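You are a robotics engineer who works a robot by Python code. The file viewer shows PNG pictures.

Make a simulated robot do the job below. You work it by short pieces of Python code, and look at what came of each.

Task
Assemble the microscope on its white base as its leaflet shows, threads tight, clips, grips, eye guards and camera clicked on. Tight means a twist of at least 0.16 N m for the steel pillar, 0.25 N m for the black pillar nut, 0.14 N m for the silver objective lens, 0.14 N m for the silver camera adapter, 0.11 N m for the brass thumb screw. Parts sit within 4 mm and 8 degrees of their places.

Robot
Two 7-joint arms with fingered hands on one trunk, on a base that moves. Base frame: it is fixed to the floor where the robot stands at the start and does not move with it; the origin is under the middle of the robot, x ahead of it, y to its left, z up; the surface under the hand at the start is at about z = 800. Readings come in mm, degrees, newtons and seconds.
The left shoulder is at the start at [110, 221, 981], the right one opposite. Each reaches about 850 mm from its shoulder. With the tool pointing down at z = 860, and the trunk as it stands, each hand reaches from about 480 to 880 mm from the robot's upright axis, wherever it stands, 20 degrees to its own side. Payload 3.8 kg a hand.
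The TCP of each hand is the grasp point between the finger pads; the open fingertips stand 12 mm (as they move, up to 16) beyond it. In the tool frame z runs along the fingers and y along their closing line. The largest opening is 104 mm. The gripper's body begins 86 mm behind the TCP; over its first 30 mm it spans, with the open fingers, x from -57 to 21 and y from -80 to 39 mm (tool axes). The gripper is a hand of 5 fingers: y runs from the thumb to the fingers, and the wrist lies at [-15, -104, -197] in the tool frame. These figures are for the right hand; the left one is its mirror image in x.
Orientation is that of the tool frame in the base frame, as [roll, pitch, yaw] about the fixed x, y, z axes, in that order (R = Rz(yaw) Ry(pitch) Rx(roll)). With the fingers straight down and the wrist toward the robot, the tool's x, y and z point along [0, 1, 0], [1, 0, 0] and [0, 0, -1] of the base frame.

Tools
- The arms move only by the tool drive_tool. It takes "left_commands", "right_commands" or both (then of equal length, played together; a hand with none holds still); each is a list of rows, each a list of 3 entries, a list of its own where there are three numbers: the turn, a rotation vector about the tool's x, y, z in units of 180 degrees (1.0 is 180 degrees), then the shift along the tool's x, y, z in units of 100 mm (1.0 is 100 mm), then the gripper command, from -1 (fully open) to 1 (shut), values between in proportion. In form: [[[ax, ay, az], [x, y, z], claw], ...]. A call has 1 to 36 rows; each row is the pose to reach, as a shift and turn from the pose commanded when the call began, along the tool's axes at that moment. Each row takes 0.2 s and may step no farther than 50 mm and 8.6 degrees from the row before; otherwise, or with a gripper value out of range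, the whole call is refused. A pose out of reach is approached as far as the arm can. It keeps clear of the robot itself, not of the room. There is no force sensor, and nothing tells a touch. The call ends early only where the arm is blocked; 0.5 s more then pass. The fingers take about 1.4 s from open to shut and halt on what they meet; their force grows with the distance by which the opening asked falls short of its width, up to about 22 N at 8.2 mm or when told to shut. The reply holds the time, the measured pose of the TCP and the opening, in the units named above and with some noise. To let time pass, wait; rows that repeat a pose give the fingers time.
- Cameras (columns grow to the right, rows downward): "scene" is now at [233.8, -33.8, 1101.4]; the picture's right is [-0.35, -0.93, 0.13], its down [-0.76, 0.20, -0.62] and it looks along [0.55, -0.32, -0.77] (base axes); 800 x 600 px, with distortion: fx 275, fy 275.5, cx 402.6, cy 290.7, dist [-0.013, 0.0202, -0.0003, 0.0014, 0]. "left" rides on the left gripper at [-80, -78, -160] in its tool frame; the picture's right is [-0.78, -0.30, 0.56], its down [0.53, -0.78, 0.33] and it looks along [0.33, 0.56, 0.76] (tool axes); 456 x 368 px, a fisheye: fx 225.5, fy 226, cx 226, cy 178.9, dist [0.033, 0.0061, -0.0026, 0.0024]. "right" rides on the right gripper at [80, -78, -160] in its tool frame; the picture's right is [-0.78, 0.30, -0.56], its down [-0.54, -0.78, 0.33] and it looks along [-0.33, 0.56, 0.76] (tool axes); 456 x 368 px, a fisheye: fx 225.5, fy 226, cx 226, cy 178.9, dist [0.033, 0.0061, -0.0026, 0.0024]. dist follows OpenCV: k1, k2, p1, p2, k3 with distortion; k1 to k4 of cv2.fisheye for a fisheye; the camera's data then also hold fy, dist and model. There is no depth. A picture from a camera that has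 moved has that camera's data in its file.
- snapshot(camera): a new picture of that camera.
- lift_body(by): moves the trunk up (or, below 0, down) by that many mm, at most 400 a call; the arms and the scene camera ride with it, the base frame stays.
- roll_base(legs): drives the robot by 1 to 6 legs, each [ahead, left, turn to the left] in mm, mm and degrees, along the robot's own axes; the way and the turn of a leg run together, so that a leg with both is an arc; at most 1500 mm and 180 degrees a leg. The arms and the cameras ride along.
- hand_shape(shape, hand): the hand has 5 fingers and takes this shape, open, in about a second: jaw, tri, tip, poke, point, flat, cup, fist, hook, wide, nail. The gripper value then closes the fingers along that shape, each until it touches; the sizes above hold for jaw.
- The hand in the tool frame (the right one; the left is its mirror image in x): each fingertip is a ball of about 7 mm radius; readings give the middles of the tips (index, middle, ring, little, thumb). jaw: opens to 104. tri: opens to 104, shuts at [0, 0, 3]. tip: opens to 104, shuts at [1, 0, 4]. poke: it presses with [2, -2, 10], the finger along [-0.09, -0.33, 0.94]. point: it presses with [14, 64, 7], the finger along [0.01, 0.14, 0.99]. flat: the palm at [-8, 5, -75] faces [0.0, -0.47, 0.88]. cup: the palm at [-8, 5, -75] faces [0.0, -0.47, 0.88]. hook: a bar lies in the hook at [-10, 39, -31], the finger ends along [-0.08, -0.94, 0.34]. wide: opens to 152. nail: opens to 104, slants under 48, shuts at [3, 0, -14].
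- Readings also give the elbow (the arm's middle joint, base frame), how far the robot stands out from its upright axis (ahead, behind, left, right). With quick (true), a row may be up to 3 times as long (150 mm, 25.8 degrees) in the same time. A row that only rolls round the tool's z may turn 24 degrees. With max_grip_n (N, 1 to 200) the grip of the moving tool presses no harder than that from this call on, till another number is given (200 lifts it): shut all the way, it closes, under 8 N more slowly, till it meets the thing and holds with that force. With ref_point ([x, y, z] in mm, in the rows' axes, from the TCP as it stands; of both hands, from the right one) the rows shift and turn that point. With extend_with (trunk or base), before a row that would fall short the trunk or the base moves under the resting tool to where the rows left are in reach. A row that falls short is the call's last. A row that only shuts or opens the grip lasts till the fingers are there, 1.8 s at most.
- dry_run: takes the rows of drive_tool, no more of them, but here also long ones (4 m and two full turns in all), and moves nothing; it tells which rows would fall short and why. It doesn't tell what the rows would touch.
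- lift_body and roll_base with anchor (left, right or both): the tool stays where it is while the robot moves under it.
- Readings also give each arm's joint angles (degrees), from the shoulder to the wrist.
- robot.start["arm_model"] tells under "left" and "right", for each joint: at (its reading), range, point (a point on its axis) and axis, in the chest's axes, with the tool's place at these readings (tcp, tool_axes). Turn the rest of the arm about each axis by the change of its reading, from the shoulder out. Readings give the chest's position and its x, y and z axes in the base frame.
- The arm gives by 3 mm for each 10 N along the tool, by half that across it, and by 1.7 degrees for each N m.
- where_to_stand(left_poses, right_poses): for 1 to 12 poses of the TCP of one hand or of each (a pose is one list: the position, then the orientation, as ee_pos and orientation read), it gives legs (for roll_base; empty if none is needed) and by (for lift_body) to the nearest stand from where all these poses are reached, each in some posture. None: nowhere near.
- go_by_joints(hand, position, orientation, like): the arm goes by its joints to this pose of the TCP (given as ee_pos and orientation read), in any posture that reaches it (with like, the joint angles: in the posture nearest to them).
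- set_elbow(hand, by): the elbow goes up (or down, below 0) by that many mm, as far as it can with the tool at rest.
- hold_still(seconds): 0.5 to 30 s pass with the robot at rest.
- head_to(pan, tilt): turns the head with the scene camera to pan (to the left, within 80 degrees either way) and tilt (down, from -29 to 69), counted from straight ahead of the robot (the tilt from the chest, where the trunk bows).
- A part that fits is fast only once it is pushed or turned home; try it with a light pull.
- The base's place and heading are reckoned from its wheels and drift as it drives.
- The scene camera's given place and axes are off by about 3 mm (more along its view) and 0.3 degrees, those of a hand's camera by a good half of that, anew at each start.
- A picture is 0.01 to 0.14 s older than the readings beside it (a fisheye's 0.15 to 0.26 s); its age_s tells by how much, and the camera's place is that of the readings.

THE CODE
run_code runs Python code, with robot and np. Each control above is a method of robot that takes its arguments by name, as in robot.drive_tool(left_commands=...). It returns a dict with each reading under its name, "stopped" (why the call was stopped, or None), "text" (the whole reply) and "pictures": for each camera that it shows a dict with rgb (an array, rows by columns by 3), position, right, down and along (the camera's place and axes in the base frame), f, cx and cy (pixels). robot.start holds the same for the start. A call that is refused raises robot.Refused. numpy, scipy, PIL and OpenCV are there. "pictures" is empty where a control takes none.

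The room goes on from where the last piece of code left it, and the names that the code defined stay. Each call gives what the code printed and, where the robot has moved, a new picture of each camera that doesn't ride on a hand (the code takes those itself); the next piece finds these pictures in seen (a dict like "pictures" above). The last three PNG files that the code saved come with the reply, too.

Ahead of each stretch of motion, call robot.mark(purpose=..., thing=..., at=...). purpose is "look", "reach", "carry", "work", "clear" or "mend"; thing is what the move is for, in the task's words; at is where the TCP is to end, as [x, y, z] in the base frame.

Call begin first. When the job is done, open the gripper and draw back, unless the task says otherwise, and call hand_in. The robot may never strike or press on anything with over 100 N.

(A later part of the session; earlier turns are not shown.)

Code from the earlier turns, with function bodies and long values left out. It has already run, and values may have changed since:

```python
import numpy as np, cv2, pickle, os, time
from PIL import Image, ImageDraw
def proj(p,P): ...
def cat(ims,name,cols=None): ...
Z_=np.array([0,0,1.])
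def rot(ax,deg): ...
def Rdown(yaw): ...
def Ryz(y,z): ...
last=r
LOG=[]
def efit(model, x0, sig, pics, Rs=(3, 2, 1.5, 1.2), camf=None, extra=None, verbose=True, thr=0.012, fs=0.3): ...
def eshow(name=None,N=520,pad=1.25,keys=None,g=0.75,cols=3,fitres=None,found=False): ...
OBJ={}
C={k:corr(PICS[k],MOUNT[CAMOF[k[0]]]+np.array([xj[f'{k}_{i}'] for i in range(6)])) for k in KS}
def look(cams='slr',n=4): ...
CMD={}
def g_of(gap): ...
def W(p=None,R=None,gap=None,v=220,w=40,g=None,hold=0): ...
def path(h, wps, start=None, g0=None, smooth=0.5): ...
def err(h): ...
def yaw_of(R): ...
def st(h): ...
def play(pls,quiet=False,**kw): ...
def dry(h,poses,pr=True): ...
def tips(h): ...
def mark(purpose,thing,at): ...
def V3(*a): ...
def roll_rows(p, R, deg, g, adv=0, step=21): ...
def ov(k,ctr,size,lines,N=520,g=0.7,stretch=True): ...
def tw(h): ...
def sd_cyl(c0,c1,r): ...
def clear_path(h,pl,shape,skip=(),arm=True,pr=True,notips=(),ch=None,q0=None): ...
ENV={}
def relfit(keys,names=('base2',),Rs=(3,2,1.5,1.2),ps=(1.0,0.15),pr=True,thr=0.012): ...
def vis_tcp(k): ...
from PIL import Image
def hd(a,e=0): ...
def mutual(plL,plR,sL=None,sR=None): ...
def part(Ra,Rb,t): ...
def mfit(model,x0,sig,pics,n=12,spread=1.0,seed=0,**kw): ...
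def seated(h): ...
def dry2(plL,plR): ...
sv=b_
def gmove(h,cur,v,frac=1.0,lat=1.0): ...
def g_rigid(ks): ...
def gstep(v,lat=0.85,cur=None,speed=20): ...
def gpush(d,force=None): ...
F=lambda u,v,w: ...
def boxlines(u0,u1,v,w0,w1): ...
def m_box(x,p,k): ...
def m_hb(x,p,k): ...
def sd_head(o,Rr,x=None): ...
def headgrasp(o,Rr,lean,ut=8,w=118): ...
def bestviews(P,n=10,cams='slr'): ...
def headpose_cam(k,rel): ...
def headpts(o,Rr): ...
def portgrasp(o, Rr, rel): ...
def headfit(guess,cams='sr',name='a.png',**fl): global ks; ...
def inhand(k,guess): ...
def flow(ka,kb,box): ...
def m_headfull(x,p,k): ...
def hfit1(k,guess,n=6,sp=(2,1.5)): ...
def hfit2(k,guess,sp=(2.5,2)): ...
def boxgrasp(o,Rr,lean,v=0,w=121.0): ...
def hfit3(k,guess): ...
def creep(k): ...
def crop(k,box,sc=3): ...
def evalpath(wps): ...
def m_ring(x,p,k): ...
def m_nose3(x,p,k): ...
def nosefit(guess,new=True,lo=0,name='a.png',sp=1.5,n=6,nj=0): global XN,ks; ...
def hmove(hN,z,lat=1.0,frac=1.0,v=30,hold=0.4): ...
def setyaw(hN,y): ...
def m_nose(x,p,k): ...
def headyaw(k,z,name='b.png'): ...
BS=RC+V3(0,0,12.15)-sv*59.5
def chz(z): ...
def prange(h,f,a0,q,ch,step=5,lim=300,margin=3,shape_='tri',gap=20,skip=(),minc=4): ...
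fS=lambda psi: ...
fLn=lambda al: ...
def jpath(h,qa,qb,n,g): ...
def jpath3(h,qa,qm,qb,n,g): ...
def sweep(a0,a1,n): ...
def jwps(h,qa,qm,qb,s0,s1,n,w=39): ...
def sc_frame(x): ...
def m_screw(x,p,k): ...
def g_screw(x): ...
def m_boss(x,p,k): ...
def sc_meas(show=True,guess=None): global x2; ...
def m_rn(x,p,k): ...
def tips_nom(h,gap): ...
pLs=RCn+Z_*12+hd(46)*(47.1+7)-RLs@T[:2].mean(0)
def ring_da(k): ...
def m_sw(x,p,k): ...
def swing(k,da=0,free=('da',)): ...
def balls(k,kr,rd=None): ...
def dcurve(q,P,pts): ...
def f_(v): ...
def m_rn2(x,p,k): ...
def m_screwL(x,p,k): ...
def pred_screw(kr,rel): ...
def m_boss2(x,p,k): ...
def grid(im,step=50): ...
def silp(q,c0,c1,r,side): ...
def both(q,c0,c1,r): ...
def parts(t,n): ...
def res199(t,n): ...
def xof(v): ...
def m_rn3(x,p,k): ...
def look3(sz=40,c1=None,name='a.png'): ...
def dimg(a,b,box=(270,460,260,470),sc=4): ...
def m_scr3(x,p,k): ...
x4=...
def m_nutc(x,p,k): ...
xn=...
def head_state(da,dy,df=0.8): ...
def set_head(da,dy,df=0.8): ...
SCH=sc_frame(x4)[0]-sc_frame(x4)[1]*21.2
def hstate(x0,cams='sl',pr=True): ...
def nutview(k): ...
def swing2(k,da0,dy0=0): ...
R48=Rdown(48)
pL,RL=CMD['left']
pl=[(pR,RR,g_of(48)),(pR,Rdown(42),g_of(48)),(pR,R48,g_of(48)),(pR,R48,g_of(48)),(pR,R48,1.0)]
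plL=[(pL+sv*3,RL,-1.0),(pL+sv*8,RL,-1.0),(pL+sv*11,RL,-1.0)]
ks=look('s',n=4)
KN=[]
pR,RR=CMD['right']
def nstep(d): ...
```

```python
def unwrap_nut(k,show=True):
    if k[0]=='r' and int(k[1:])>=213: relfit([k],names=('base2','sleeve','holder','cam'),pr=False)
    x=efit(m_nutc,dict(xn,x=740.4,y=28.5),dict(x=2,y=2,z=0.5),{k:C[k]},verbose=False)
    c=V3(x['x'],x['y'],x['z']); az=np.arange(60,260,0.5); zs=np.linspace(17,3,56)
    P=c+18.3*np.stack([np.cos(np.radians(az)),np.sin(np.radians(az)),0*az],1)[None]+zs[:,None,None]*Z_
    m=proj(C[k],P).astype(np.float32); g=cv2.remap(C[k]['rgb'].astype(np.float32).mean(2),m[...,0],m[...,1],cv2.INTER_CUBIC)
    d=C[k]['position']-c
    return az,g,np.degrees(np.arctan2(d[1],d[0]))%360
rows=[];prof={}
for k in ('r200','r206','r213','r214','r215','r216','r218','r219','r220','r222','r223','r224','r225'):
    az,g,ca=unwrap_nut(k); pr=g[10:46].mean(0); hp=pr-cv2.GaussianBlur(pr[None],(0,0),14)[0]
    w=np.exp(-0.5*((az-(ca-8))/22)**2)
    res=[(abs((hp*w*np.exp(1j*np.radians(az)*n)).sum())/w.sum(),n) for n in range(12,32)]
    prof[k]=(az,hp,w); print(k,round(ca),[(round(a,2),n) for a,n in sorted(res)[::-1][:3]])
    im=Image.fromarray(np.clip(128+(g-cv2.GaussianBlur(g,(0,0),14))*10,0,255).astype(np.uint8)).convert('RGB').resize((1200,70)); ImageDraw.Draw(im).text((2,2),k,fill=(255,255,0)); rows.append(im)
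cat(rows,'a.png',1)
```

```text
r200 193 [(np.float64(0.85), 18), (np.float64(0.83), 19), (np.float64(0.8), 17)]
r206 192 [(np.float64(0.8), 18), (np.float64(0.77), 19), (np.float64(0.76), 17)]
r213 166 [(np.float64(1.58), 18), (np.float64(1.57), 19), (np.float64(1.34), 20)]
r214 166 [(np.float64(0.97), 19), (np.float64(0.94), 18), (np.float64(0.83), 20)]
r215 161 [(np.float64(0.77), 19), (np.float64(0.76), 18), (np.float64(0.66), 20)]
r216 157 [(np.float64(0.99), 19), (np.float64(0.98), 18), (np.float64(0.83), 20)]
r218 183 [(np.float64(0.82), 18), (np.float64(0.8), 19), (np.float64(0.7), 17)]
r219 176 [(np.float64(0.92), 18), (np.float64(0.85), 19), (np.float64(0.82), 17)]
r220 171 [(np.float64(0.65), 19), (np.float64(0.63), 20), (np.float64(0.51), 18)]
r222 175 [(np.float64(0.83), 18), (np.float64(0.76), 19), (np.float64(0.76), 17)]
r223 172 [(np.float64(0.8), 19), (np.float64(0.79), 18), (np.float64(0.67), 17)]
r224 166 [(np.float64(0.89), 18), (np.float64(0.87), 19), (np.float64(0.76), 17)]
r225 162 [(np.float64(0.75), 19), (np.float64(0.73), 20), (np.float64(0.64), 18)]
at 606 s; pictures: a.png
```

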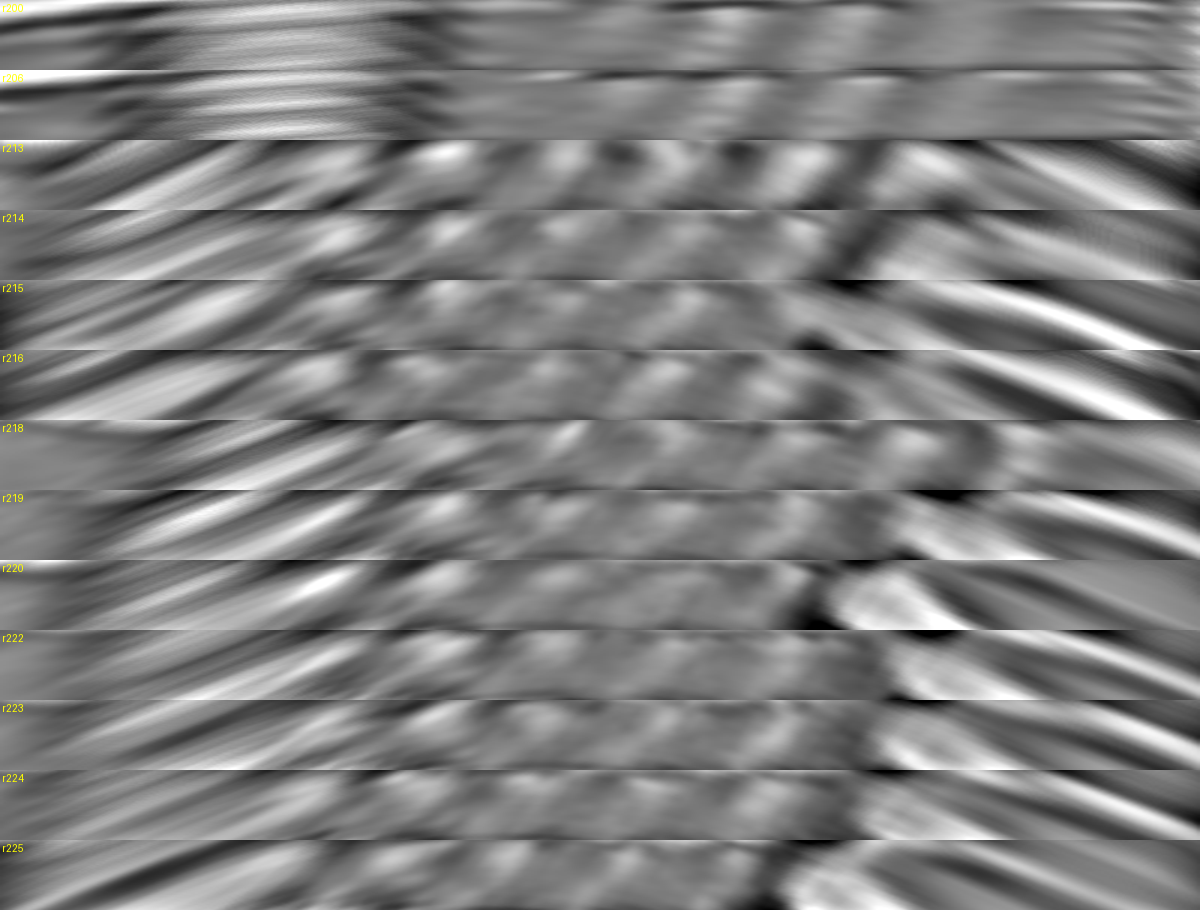

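```python
pR,RR=CMD['right']; pL,RL=CMD['left']
print(pL-pLs,(pL-pLs)@sv)
pl=[(pR,Rdown(29),g_of(48)),(pR,Rdown(38),g_of(48)),(pR,R48,g_of(48))]
play({'right':pl},quiet=True); tw('right')
ks=look('sr',n=4); x=swing2(ks[0],5); print({k:round(float(v),2) for k,v in x.items()}); k0=ks[1]
mark('mend','focus arm',pLs-sv*5)
play({'left':path('left',[W(pLs+sv*1,v=12),W(pLs-sv*4.5,v=5,hold=0.5)],smooth=0.2)},max_grip_n=200)
ks=look('sr',n=4); x=swing2(ks[0],-1); print({k:round(float(v),2) for k,v in x.items()},tips('left')[[0,1]])
def phase(k):
    az,g,ca=unwrap_nut(k); pr=g[10:46].mean(0); hp=pr-cv2.GaussianBlur(pr[None],(0,0),14)[0]
    w=np.exp(-0.5*((az-(ca-8))/22)**2); return round(float(np.degrees(np.angle((hp*w*np.exp(1j*np.radians(az-170)*18)).sum()))/18),1)
print([(k,phase(k)) for k in ('r213','r218','r222','r224','r225',k0,ks[1])])
```

```text
[5.17 4.72 0.  ] 6.999999999999962
   lag deg [-0.09 -0.   -0.01] pos [-1.27  1.72  0.95] gap 44.9 tips [  9.3  30.6   4.4  -9.   30.1   4.1   0.5 -32.3   4.1]
{'da': 5.57, 'df': 0.77, 'dy': 0.67}
l t 609.5 p [640.34 140.34 963.69] z [0.312, -0.949, -0.052] yaw 18.2 err [ 1.    0.73 -0.93] [-0.1   0.27  0.21] gap 99.2 q [0, 61, -81, 107, 100, 86, 42] elb [591, 484, 1208]
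{'da': 2.94, 'df': 0.79, 'dy': -0.02} [[-9.4 58.9  3. ]
 [ 9.3 58.8  4.5]]
[('r213', 2.4), ('r218', 1.8), ('r222', 1.2), ('r224', -2.1), ('r225', -7.4), ('r226', -7.0), ('r227', -7.8)]
at 610 s; pictures: scene
```

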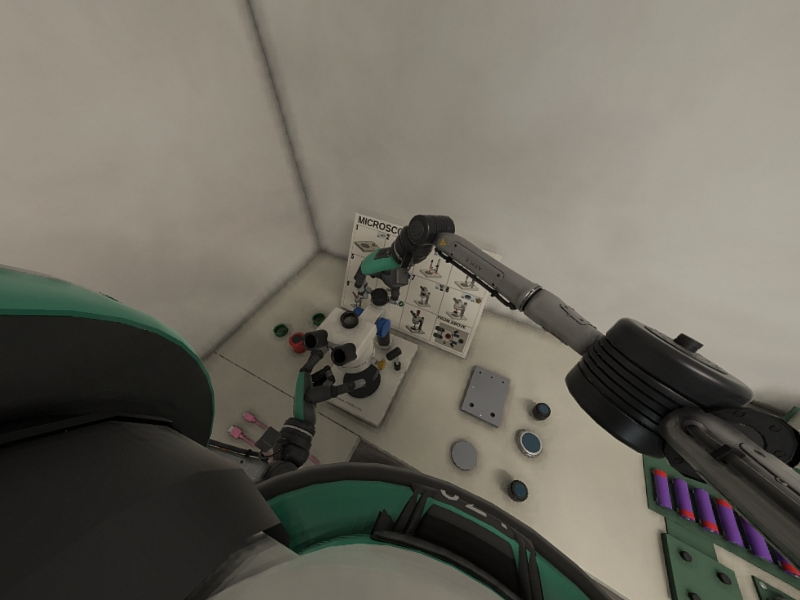

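```python
def basepos(k,names=('holder','ep2','cam')):
    f,x0=OBJ['base2'][:2]
    c=C[k]; relfit([k],names=names,pr=False)
    x=efit(f,dict(x0),dict(x=2,y=2,yaw=1),{k:C[k]},verbose=False); C[k]=c
    return np.round([x['x']-x0['x'],x['y']-x0['y'],x['yaw']-x0['yaw']],2)
for k in ('s186','s206','s212','s226','s227'): print(k,basepos(k))
pL,RL=CMD['left']
play({'left':path('left',[W(pL-sv*2.5,v=4,hold=0.6)],smooth=0.2)})
ks=look('sr',n=4); x=swing2(ks[0],0); print({k:round(float(v),2) for k,v in x.items()},tips('left')[[0,1]],basepos(ks[0]),phase(ks[1]))
```

```text
s186 [-2.38  3.13 -0.11]
s206 [-2.88  2.65  0.26]
s212 [-1.26 -1.91 -0.26]
s226 [-3.28  1.96  0.11]
s227 [-1.68 -1.86  0.06]
l t 611.2 p [636.75 138.73 963.99] z [0.312, -0.949, -0.052] yaw 18.2 err [-0.74  0.8  -0.63] [-0.1   0.27  0.21] gap 99.2 q [0, 61, -81, 107, 100, 86, 41] elb [591, 484, 1207]
{'da': 0.28, 'df': 0.9, 'dy': 0.42} [[-9.4 58.9  3. ]
 [ 9.3 58.8  4.5]] [-1.81 -1.84  0.07] -7.2
at 611 s; pictures: scene
```

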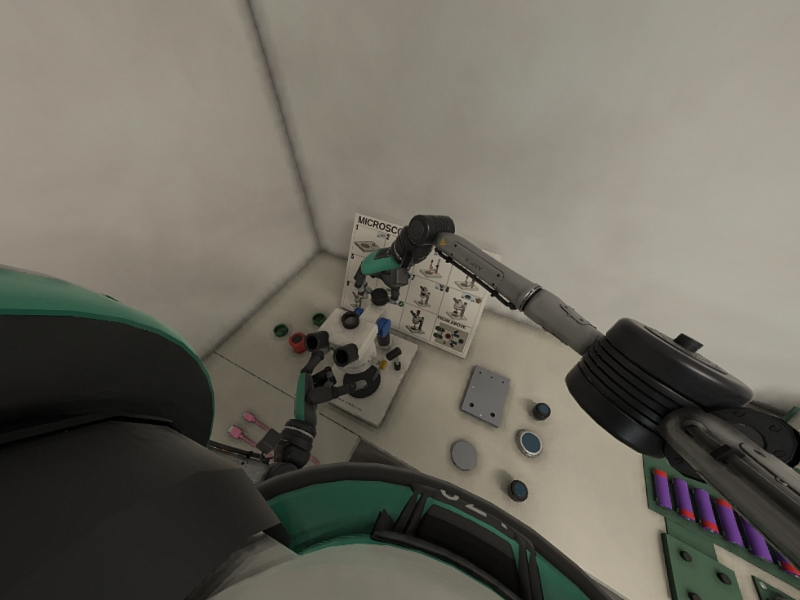

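```python
k=ks[0]
print('base',flow('s226',k,(358,412,392,432)),flow('s226',k,(395,372,420,400)),'holder',flow('s226',k,(465,360,515,430)),'lampR',flow('s226',k,(385,345,405,372)))
mark('mend','black pillar nut',CMD['right'][0])
pR,RR=CMD['right']
play({'right':[(pR,RR,1.0)]},quiet=True); tw('right')
def nstep(d):
    p,R=CMD['right']; R2=rot(R[:,2],d)@R
    play({'right':[(p,rot(R[:,2],d/2)@R,1.0)]+[(p,R2,1.0)]*2},quiet=True)
    print('yaw %.0f'%yaw_of(R2),end=''); tw('right')
    ks=look('sr',n=4); x=swing2(ks[0],0)
    print('    ',{k:round(float(v),2) for k,v in x.items()},'phase',phase(ks[1]),'left',tips('left')[[0,1],1],err('left')[0],last['right_joint angles'][6]); KN.append(ks[1])
KN=[]; nstep(8); nstep(5)
```

```text
base [ 0.26 -0.16] [ 0.09 -0.32] holder [ 0.14 -0.25] lampR [ 0.08 -0.29]
   lag deg [-0.19 -0.17 -0.18] pos [-0.62 -0.03  0.63] gap 23.7 tips [  8.6  20.3   4.2  -9.3  20.1   4.8  -1.  -23.1   4.6]
yaw 40   lag deg [ 0.01 -0.01  0.09] pos [-2.32  0.25  0.49] gap 20.2 tips [  8.9  18.1   3.9  -9.3  20.1   4.8  -6.9 -21.3   3.3]
     {'da': -1.98, 'df': 0.72, 'dy': 0.39} phase -7.0 left [58.9 58.8] [-1.04  0.4  -0.23] 154.8
yaw 35   lag deg [0.2  0.26 0.27] pos [-1.98  1.19  0.05] gap 19.2 tips [  9.5  16.6   3.6 -10.4  20.2   5.7  -9.5 -21.7   2.2]
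     {'da': -1.67, 'df': 0.76, 'dy': 0.51} phase -6.8 left [58.9 58.8] [-1.04  0.8  -0.23] 164.2
at 615 s; pictures: scene
```

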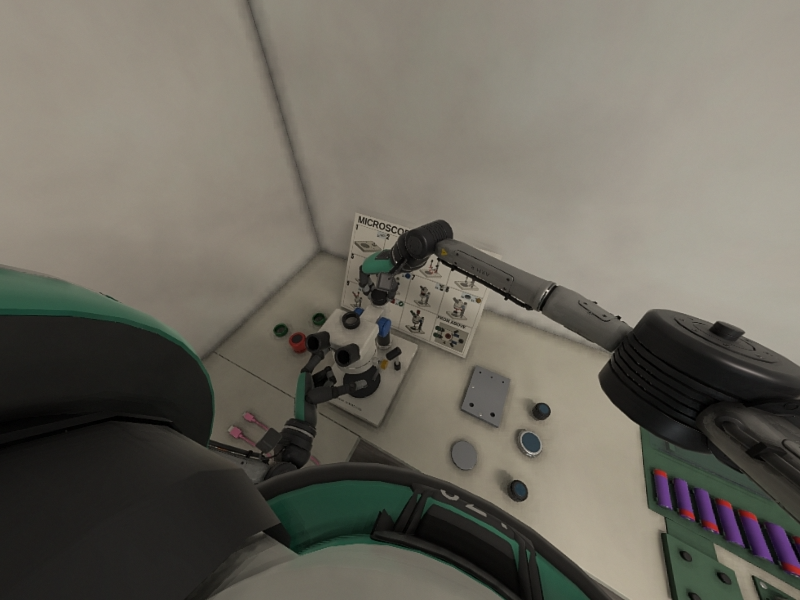

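```python
pR,RR=CMD['right']; pL,RL=CMD['left']
R52=Rdown(52)
pl=[(pR,Rdown(38),g_of(48)),(pR,Rdown(45),g_of(48)),(pR,R52,g_of(48)),(pR,R52,g_of(48))]
plL=[(pL+sv*4,RL,-1.0),(pL+sv*10,RL,-1.0),(pL+sv*17,RL,-1.0),(pL+sv*20,RL,-1.0)]
play({'right':pl,'left':plL},quiet=True); tw('right')
play({'right':[(pR,R52,1.0)]},quiet=True,max_grip_n=200); tw('right')
KN=[]; nstep(8); nstep(6)
```

```text
lag deg [0.21 0.21 0.28] pos [-1.29 -0.09  1.21] gap 48.3 tips [  9.3  31.2   4.   -8.5  30.9   3.6   1.1 -31.6   2.6]
   lag deg [0.11 0.1  0.08] pos [-1.21 -0.41  1.05] gap 29.1 tips [  9.   21.7   4.4  -9.3  21.7   3.5  -0.2 -22.4   3.4]
yaw 44   lag deg [0.41 0.4  0.5 ] pos [-1.85  0.75  0.7 ] gap 28.2 tips [  9.8  22.2   3.1  -7.9  22.2   2.5  -3.3 -21.7   3. ]
     {'da': -1.28, 'df': 1.07, 'dy': 0.56} phase -7.2 left [58.9 58.8] [-2.09  1.29 -0.63] 147.4
yaw 38   lag deg [0.7  0.52 0.59] pos [-1.42  1.14  0.54] gap 26.9 tips [  9.8  22.2   3.1  -7.9  22.2   2.5  -4.7 -22.8   1.7]
     {'da': 0.13, 'df': 1.31, 'dy': 0.88} phase -9.9 left [58.9 58.8] [-2.19  1.29 -0.53] 158.3
at 619 s; pictures: scene
```

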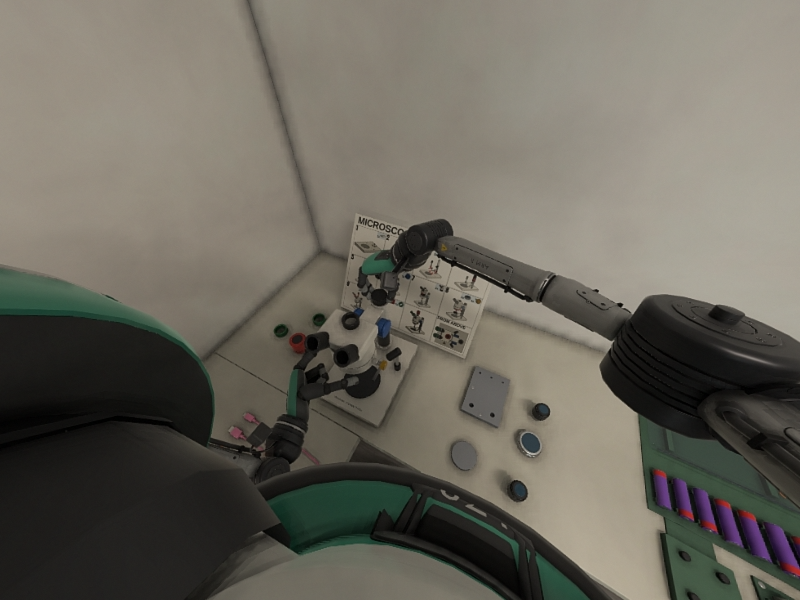

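```python
nstep(6)
cat([nutview(k) for k in KN],'a.png')
```

```text
yaw 32   lag deg [0.61 0.72 0.64] pos [-1.33  0.92  0.19] gap 27.6 tips [  8.8  20.6   4.3  -7.9  22.2   2.5  -3.2 -23.    2.5]
     {'da': 4.4, 'df': 1.43, 'dy': 0.83} phase 2.3 left [58.9 58.8] [-2.19  1.09 -0.53] 169.7
at 621 s; pictures: scene, a.png
```

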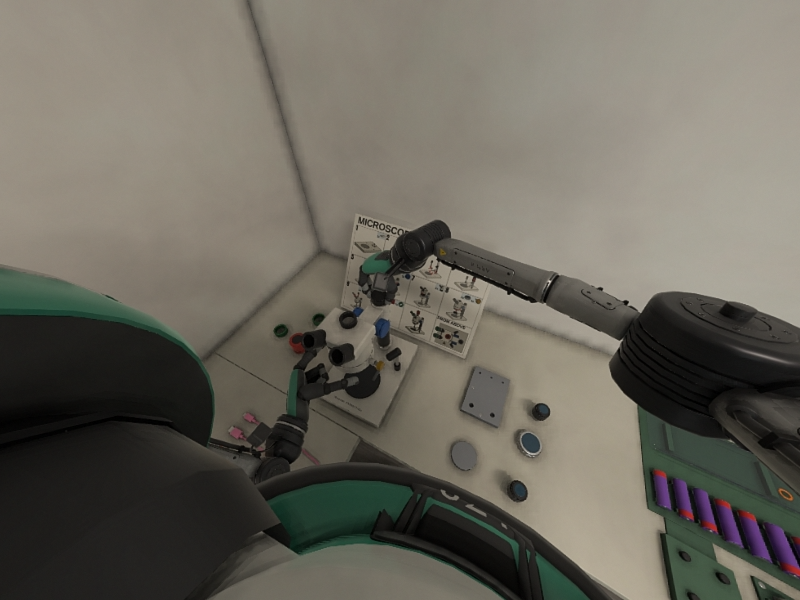

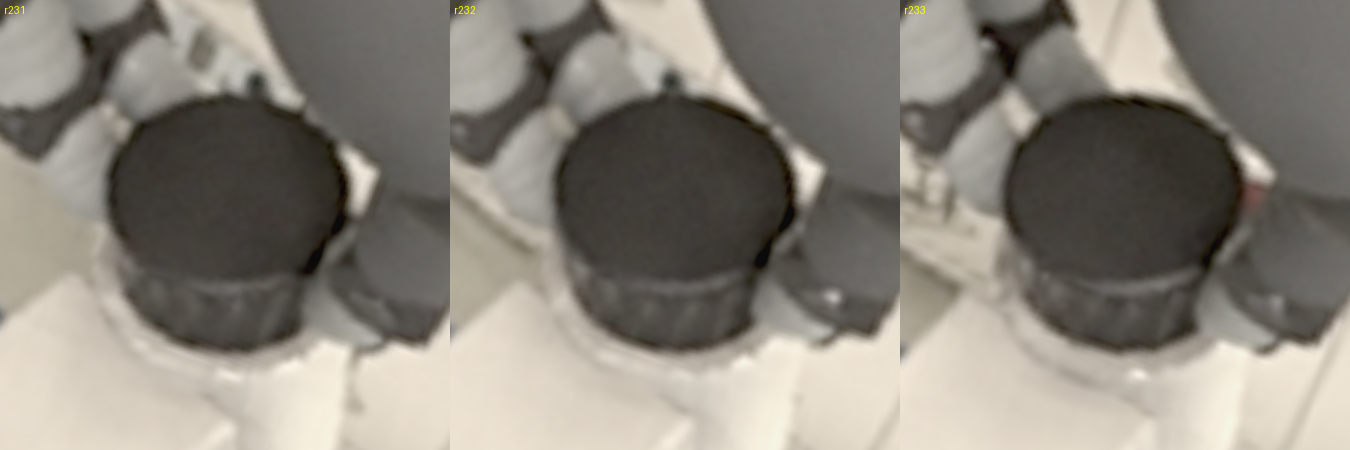

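```python
pR,RR=CMD['right']
pl=[(pR,Rdown(35),g_of(48)),(pR,Rdown(43),g_of(48)),(pR,R52,g_of(48)),(pR,R52,g_of(48))]
pl=[(pR,Rdown(36),g_of(48)),(pR,Rdown(44),g_of(48)),(pR,R52,g_of(48)),(pR,R52,g_of(48)),(pR,R52,1.0)]
play({'right':pl},quiet=True,max_grip_n=200); tw('right')
def nstep(d):
    p,R=CMD['right']
    rows=roll_rows(p,R,d,1.0,0,step=5); play({'right':rows+rows[-1:]},quiet=True)
    print('yaw %.0f'%yaw_of(CMD['right'][1]),end=''); tw('right')
    ks=look('sr',n=4); x=swing2(ks[0],nstep.da); nstep.da=x['da']+1.5
    print('    ',{k:round(float(v),2) for k,v in x.items()},'phase',phase(ks[1]),last['right_joint angles'][6]); KN.append(ks[1])
nstep.da=5.5
KN=[]; nstep(14); nstep(7)
cat([nutview(k) for k in KN],'a.png')
```

```text
lag deg [-0.19 -0.09 -0.01] pos [-1.02  1.16  0.32] gap 32.0 tips [  8.8  20.6   4.3  -8.6  21.8   2.7   0.7 -23.8   3.7]
yaw 38   lag deg [0.71 0.57 0.63] pos [-1.75  2.84  0.86] gap 26.7 tips [ 10.5  20.1   4.3  -8.7  20.7   3.6  -3.8 -23.    3.1]
     {'da': 8.35, 'df': 1.18, 'dy': 0.79} phase 0.5 158.4
yaw 31   lag deg [0.7  0.67 0.6 ] pos [-1.68  2.2   1.11] gap 27.1 tips [ 10.5  20.1   4.3  -8.7  20.7   3.6  -3.8 -23.    3.1]
     {'da': 10.36, 'df': 1.34, 'dy': 0.76} phase -3.8 171.3
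at 625 s; pictures: scene, a.png
```

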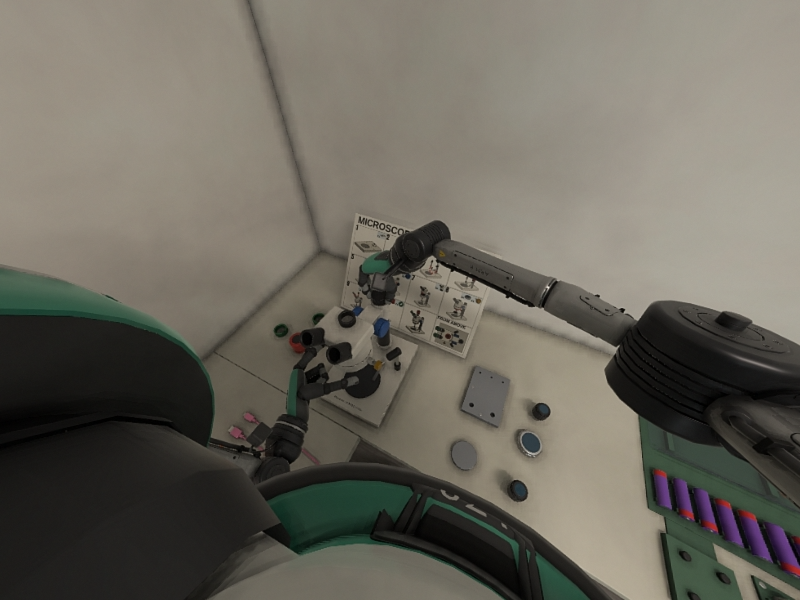

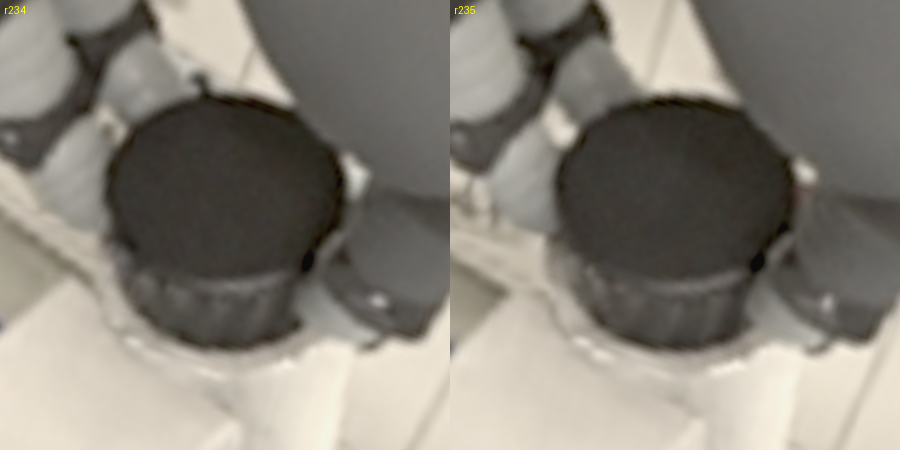

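```python
pR,RR=CMD['right']
play({'right':[(pR,Rdown(35),g_of(50))]},quiet=True)
mark('mend','focus arm',pLs-sv*7)
play({'left':path('left',[W(pLs+sv*8,v=12),W(pLs-sv*7,v=6,hold=0.7)],smooth=0.2)})
ks=look('sr',n=4); x=swing2(ks[0],0); print({k:round(float(v),2) for k,v in x.items()},tips('left')[[0,1]],phase(ks[1]))
k=ks[0]
print('base',flow('s235',k,(358,412,392,432)),flow('s235',k,(395,372,420,400)),'holder',flow('s235',k,(465,360,515,430)),'lampR',flow('s235',k,(385,345,405,372)))
```

```text
l t 630.3 p [635.04 139.32 964.39] z [0.315, -0.948, -0.052] yaw 18.4 err [-2.45  1.39 -0.23] [-0.09  0.24  0.41] gap 99.1 q [-1, 61, -81, 107, 100, 86, 41] elb [590, 483, 1206]
{'da': 1.75, 'df': 0.77, 'dy': 0.11} [[-9.4 58.9  3. ]
 [ 9.2 60.   4.2]] -4.5
base [-0.14  0.03] [-0.36  0.34] holder [0.05 0.04] lampR [0.09 0.01]
at 630 s; pictures: scene
```

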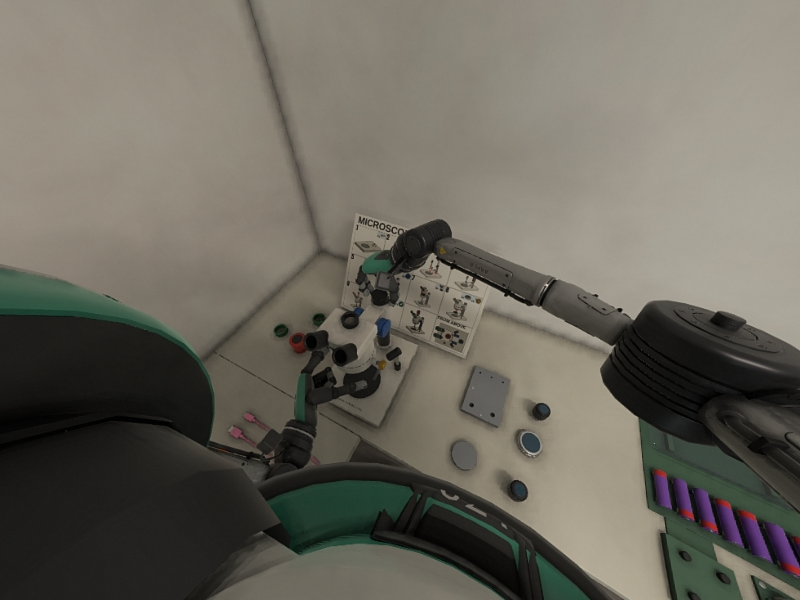

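```python
o,Rr=set_head(-2,0)
pR,RR=CMD['right']; pL,RL=CMD['left']
svn=hd(43.4); fvn=hd(133.4)
def Rsh(psi): return Ryz(-(np.cos(np.radians(psi))*Z_+np.sin(np.radians(psi))*fvn),svn)
Rs_=Rsh(135)
ph=SCH-svn*(3.7+30)
plR=path('right',[W(pR+V3(0,0,45),v=120),W(V3(660,-25,1075),part(RR,Rs_,0.4),gap=34,v=150),W(ph-svn*25+Z_*20,part(RR,Rs_,0.9),v=150),W(ph,Rs_,gap=32,v=100,hold=0.4)],smooth=0.5)
plL=path('left',[W(pL-sv*3,v=4,hold=1.0)],smooth=0.2)
clear_path('right',plR,'tri'); mutual(plL,plR); dry2(plL,plR)
dry('right',[x[:2] for x in plR[::2]]+[(SCH-svn*3.7,Rsh(a)) for a in (135,100,60,20,-20,-60,-100,-110,-60,0,60,135)])
```

```text
right clear [(6.8, 'nut', 'tipI', 0), (11.0, 'arm', 'tipI', 0), (20.7, 'pillar', 'tipI', 0), (22.0, 'tscrew', 'tipM', 16), (32.1, 'riser', 'wrist', 16)] ik 0.1 rows 19
mutual (46.9, 18, (np.int64(21), np.int64(21)))
dry2: every row is in reach
right dry: every row is in reach
at 630 s; pictures: scene
```

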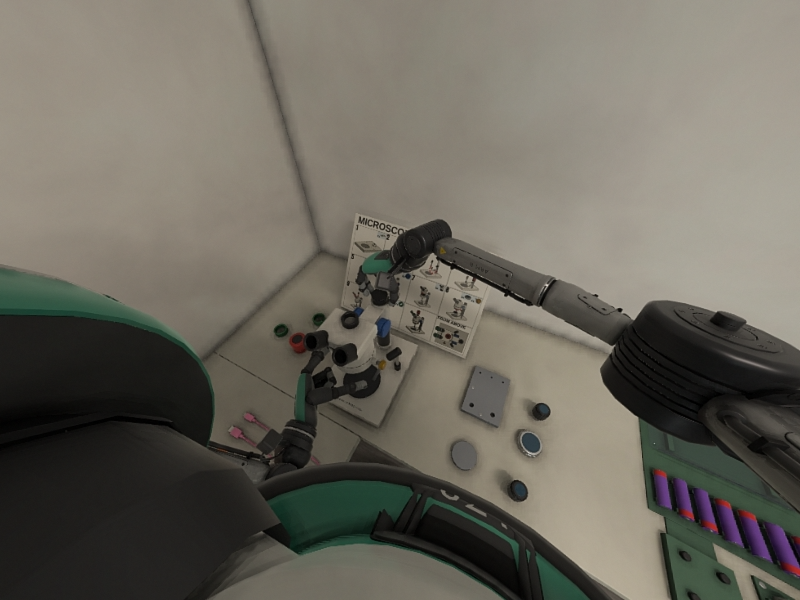

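```python
mark('reach','brass thumb screw',SCH-svn*3.7)
play({'right':plR,'left':plL})
ks=look('slr',n=6); x=swing2(ks[0],-2); print({k:round(float(v),2) for k,v in x.items()},tips('left')[[0,1]])
relfit(ks[1:],names=('base2','sleeve','lampL','lampR'))
x5=mfit(m_scr3,dict(x4,tf=1.0,lt=(-50,50),hs=(1,-1)),dict(a=2,f=1.5,z=1,dep=1.5),{k:C[k] for k in ks[1:]},n=10)
ims=eshow(None,N=600,pad=1.5)
cat(ims+[ov(ks[1],BS-sv*8,36,[],N=600)],'a.png'); print(vis_tcp(ks[2])[0]-CMD['right'][0])
```

```text
r t 634.3 p [579.85  43.42 965.29] z [0.726, 0.687, -0.004] yaw -46.4 err [-0.75  0.3   1.01] [-0.15  0.15  0.02] gap 31.5 q [-4, -2, -30, 61, -32, 63, 77] elb [136, 7, 1083]
l t 634.3 p [633.65 138.61 962.79] z [0.315, -0.948, -0.051] yaw 18.4 err [-1.63  2.7  -1.83] [-0.15  0.12  0.41] gap 99.1 q [-1, 60, -81, 107, 100, 86, 41] elb [588, 481, 1205]
{'da': -0.71, 'df': 0.87, 'dy': 0.4} [[-9.4 58.9  3. ]
 [ 9.2 60.   4.2]]
l237 [ 0.44  0.44 -1.21 -0.16 -0.   -0.11] n 84 / 258 med 0.18
r237 [-1.8  -0.81 -0.05  0.04  0.09 -0.  ] n 135 / 258 med 0.19
a=6.08±0.13 f=-0.69±0.12 z=0.21±0.08 dep=7.27±0.20
   {'l237': (43, 46, 0.39), 'r237': (29, 30, 0.33)}
score (48, 76)
[-1.69  1.36  1.78]
at 634 s; pictures: scene, a.png
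```

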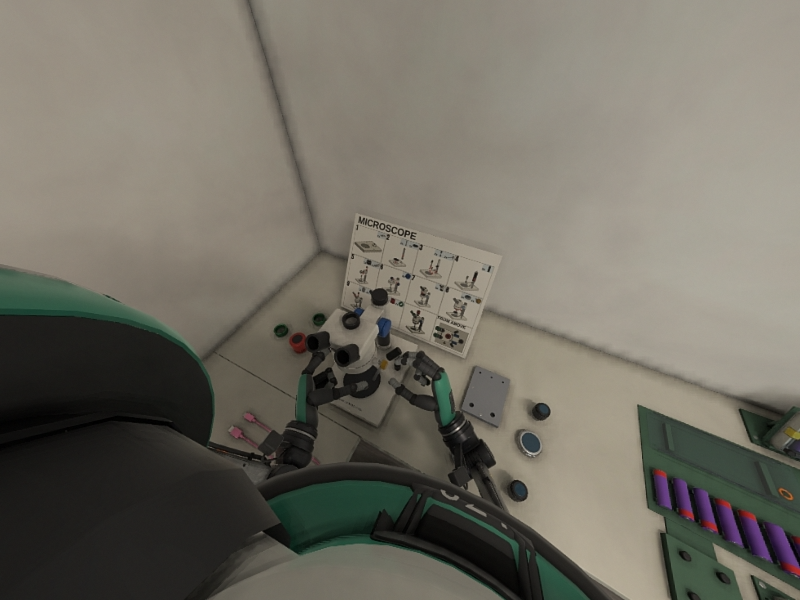

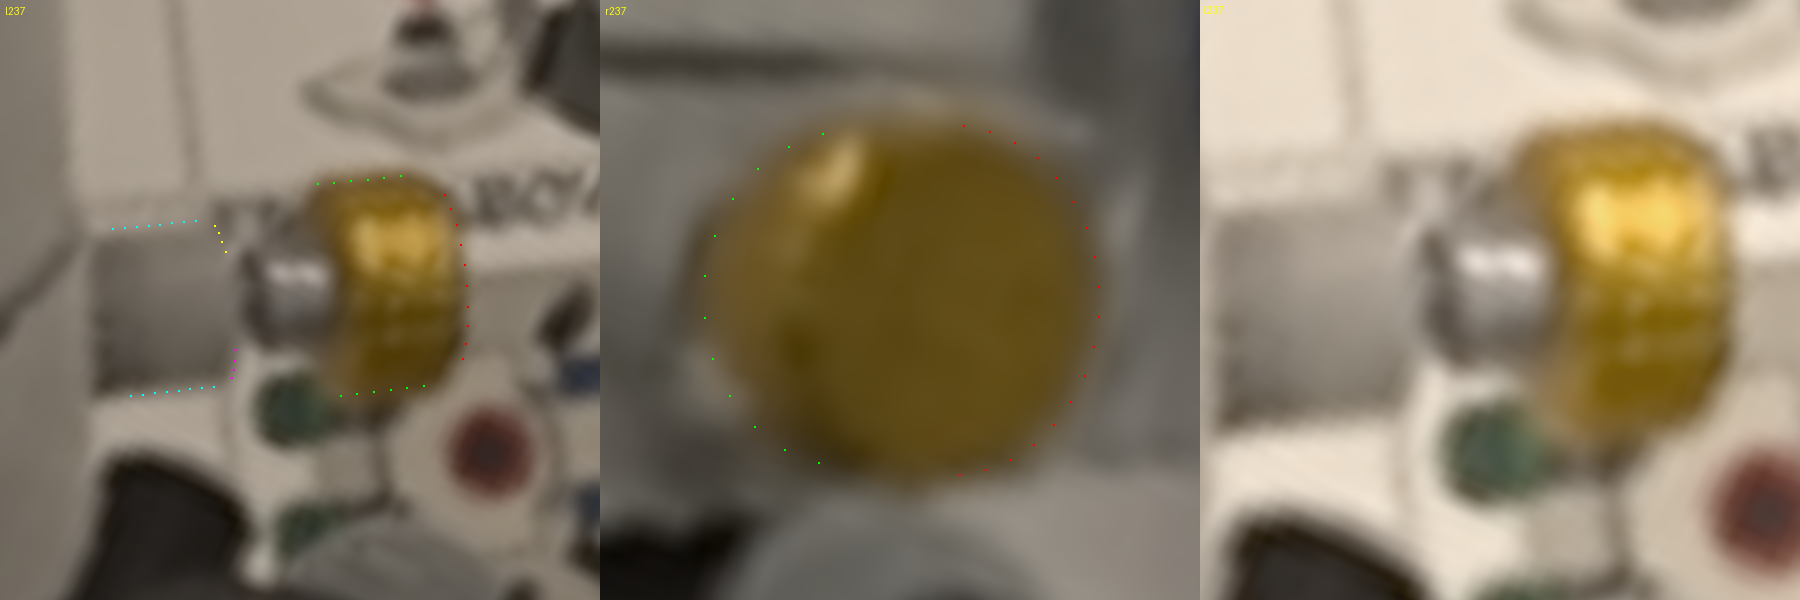

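```python
t,n=sc_frame(x5); SCH=t-n*21.2
pL,RL=CMD['left']
eR=V3(-1.6,0.9,1.3)
pS2=SCH-svn*3.2-eR-sv*0.0
ENV['tscrew']=sd_cyl(SCH-sv*5.2,SCH+sv*5.2,9.4)
plR=path('right',[W(pS2,v=45,gap=30,hold=0.4)],smooth=0.3)
plL=path('left',[W(pL+sv*14,v=25,hold=0.3)],smooth=0.3)
play({'right':plR,'left':plL})
ks=look('slr',n=6); x=swing2(ks[0],-1); print({k:round(float(v),2) for k,v in x.items()})
relfit(ks[1:],names=('base2','sleeve','lampL','lampR'))
pv,Rv=vis_tcp(ks[2])
x6=efit(m_scr3,dict(x5,lt=(-20,10),hs=(1,)),dict(a=1,f=1,z=1),{k:C[k] for k in ks[1:]})
t,n=sc_frame(x6); print('head in tool',Rv.T@(t-n*21.2-pv))
cat([ov(k,SCH,50,g_screw(x6),N=600) for k in ks[1:]],'a.png')
```

```text
r t 636.0 p [602.75  63.14 963.49] z [0.724, 0.689, -0.005] yaw -46.1 err [-1.34  0.34 -0.  ] [-0.19  0.21  0.19] gap 29.4 q [1, -2, -38, 56, -22, 60, 70] elb [159, -9, 1084]
l t 636.0 p [645.92 144.67 964.99] z [0.309, -0.95, -0.049] yaw 18.0 err [ 0.3  -0.67  0.37] [-0.3   0.23  0.01] gap 99.4 q [-1, 62, -80, 107, 100, 85, 43] elb [592, 485, 1216]
{'da': -0.93, 'df': 0.73, 'dy': 0.5}
l238 [ 1.78 -0.1  -2.43 -0.17 -0.01 -0.03] n 88 / 258 med 0.23
r238 [-0.54  0.27  0.77 -0.09  0.15 -0.03] n 122 / 258 med 0.2
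a=5.77±0.09 f=-0.65±0.10 z=0.37±0.08
   {'l238': (38, 40, 0.22), 'r238': (29, 30, 0.2)}
head in tool [-0.39 -0.54  2.81]
at 636 s; pictures: scene, a.png
```

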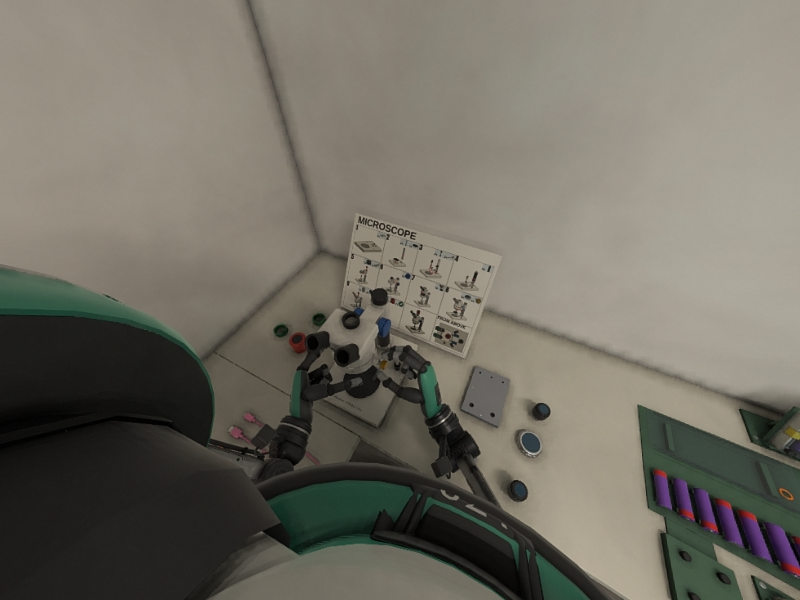

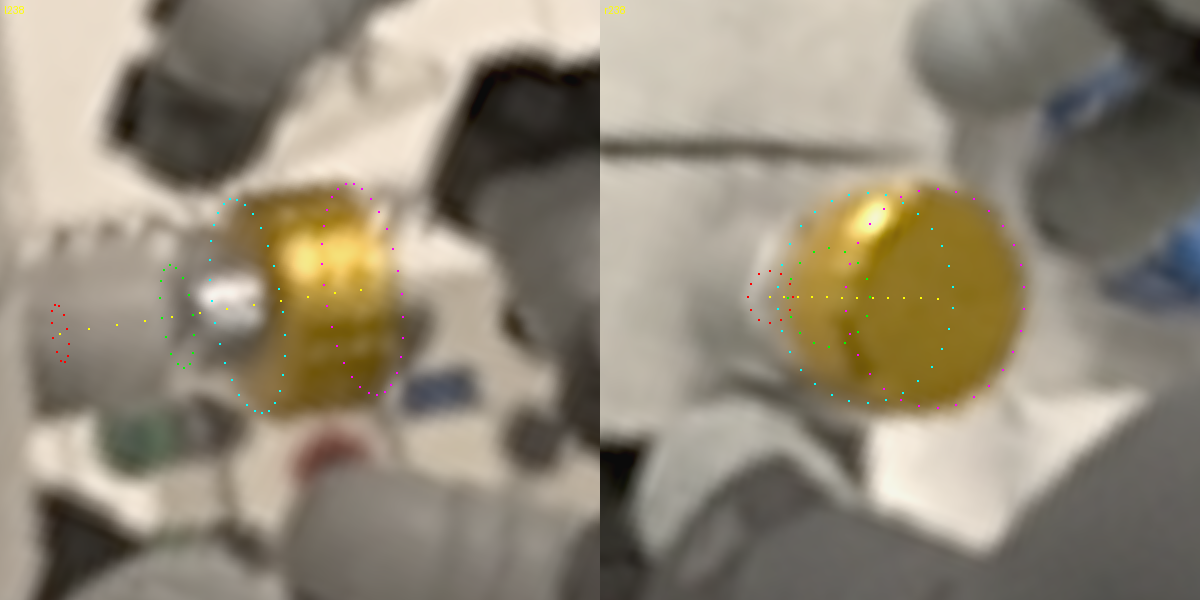

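```python
pR,RR=CMD['right']; pR=pR-Z_*0.5
mark('work','brass thumb screw',pR+svn*2)
def depth(k=None):
    ks=look('l',n=6); relfit(ks,names=('base2','sleeve','lampL','lampR'),pr=False); return ks[0]
play({'right':[(pR,RR,g_of(24)),(pR,RR,1.0),(pR+svn*1.0,RR,1.0)]},quiet=True,max_grip_n=10); tw('right')
DK=[depth()]
for d in (105,126):
    p,R=CMD['right']; rows=roll_rows(p,R,d,1.0,d/360*1.0); play({'right':rows+rows[-1:]},quiet=True); tw('right'); DK.append(depth())
    if seated('right'): break
ks=look('s',n=4); print({k:round(float(v),2) for k,v in swing2(ks[0],-1).items()}); st('right')
cat([grid(ov(k,BS-sv*6,36,[],N=600)) for k in DK],'a.png')
```

```text
lag deg [-0.1   0.03  0.09] pos [-1.56 -1.15  1.78] gap 14.2 tips [  9.1  12.7   4.3  -9.   11.2   4.5   0.3 -15.9   1.5]
   lag deg [-0.2  -0.27 -0.16] pos [-2.03  0.2  -0.16] gap 14.3 tips [  8.5  11.    4.4 -10.   10.9   3.    0.4 -17.4   2.1]
   lag deg [-0.1  -0.25 -0.06] pos [-1.67 -0.13  2.66] gap 12.5 tips [  9.8  10.2   4.1  -9.1  10.8   2.7   0.6 -14.9   1.9]
{'da': -0.95, 'df': 0.79, 'dy': 0.45}
r t 641.8 p [603.54  64.45 965.59] z [0.723, 0.691, 0.001] yaw 133.7 err [-1.74  0.51  2.6 ] [0.11 0.03 0.3 ] gap 12.5 q [27, -2, -45, 44, 113, -91, 162] elb [247, -94, 1126]
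at 642 s; pictures: scene, a.png
```

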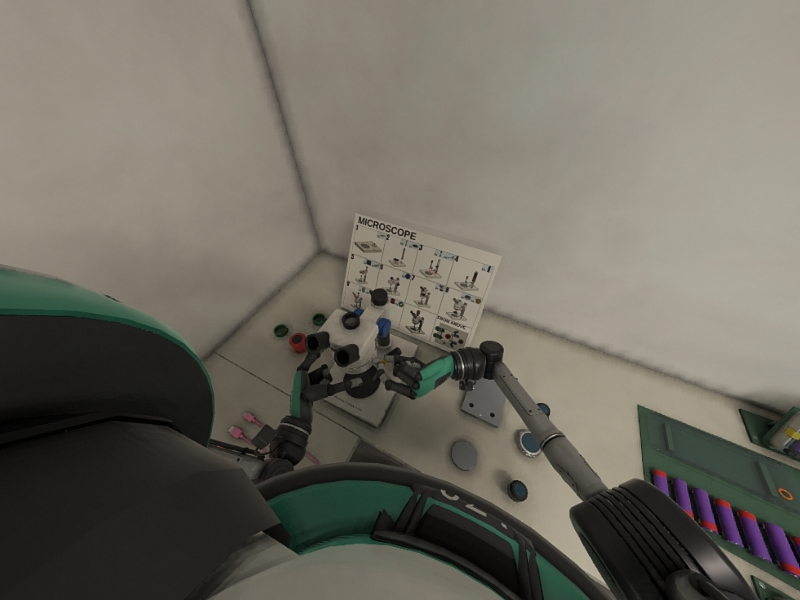

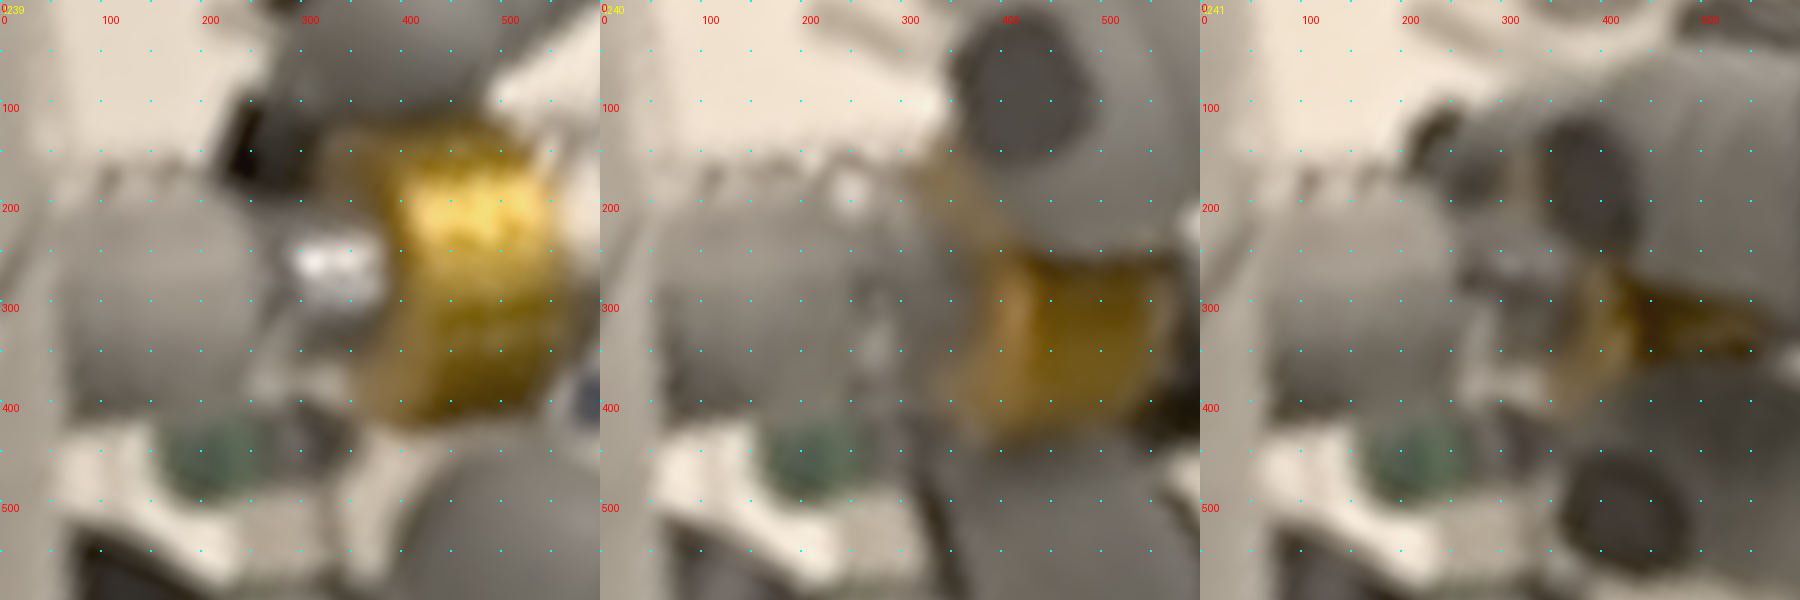

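```python
p,R=CMD['right']
play({'right':[(p-svn*1.5,R,1.0),(p-svn*3.2,R,1.0),(p-svn*3.2,R,1.0),(p-svn*3.2,R,1.0)]},quiet=True); tw('right'); DK.append(depth())
ks=look('s',n=4); print({k:round(float(v),2) for k,v in swing2(ks[0],-1).items()})
cat([grid(ov(k,BS-sv*6,36,[],N=600)) for k in DK[-2:]],'a.png')
```

```text
lag deg [-0.1  -0.2  -0.17] pos [0.05 2.23 3.1 ] gap 12.4 tips [  9.8  10.2   4.1  -9.1  10.8   2.7   0.6 -14.9   1.9]
{'da': -1.83, 'df': 0.54, 'dy': -0.16}
at 643 s; pictures: scene, a.png
```

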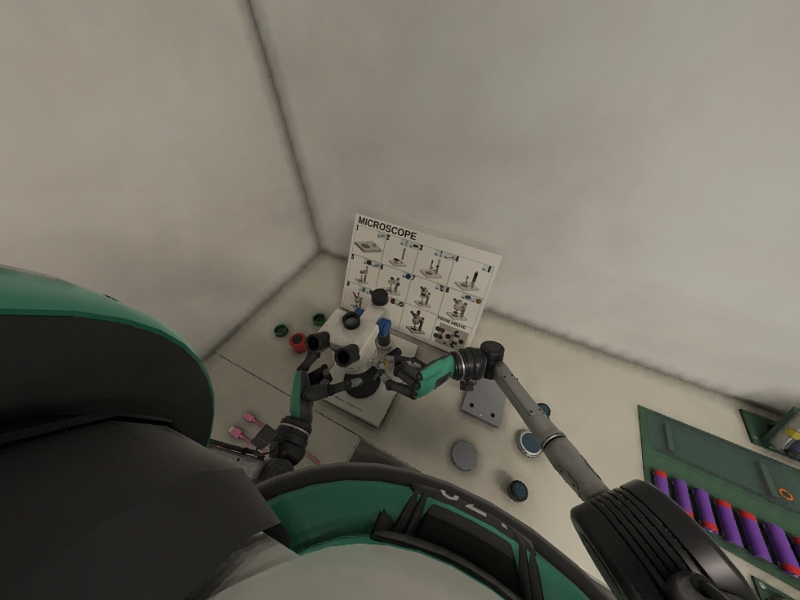

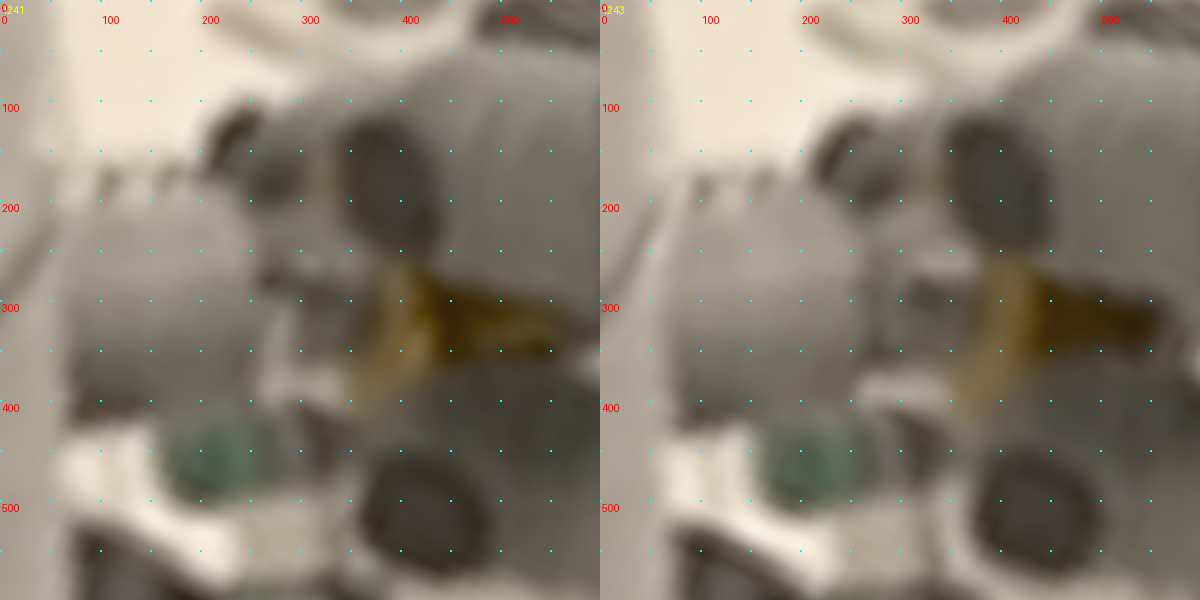

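```python
pS0=pR.copy()   # centred command at the start of stroke 1
adv=[0.3]
def spose(psi,a): return (pS0+svn*a-Z_*np.interp(psi,[-100,30,135],[1.4,-0.7,0.2]),Rsh(psi))
def sstroke(psi0,hi=135,lo=-96,pitch=0.8,force=None,parts=1):
    a=adv[0]; go_=g_of(27)
    rows=[(*spose(psi0,a),go_)]+[(*spose(s,a),go_) for s in np.linspace(psi0,hi,int(np.ceil((hi-psi0)/23))+1)[1:]]+[(*spose(hi,a),1.0)]
    ss=np.linspace(hi,lo,int(np.ceil((hi-lo)/21))+1)[1:]
    rows+=[(*spose(s,a+(hi-s)/360*pitch),1.0) for s in ss]
    adv[0]=a+(hi-lo)/360*pitch
    play({'right':rows},quiet=True,**({} if force is None else dict(max_grip_n=force))); tw('right')
sstroke(-96)
DK.append(depth())
cat([grid(ov(k,BS-sv*6,36,[],N=600)) for k in (DK[2],DK[-1])],'a.png')
```

```text
lag deg [-0.5  -0.47 -0.42] pos [-1.43  0.67  3.56] gap 9.2 tips [  9.7  10.7   4.3  -8.3  11.1   4.1  -0.9 -14.8   3.8]
at 649 s; pictures: scene, a.png
```

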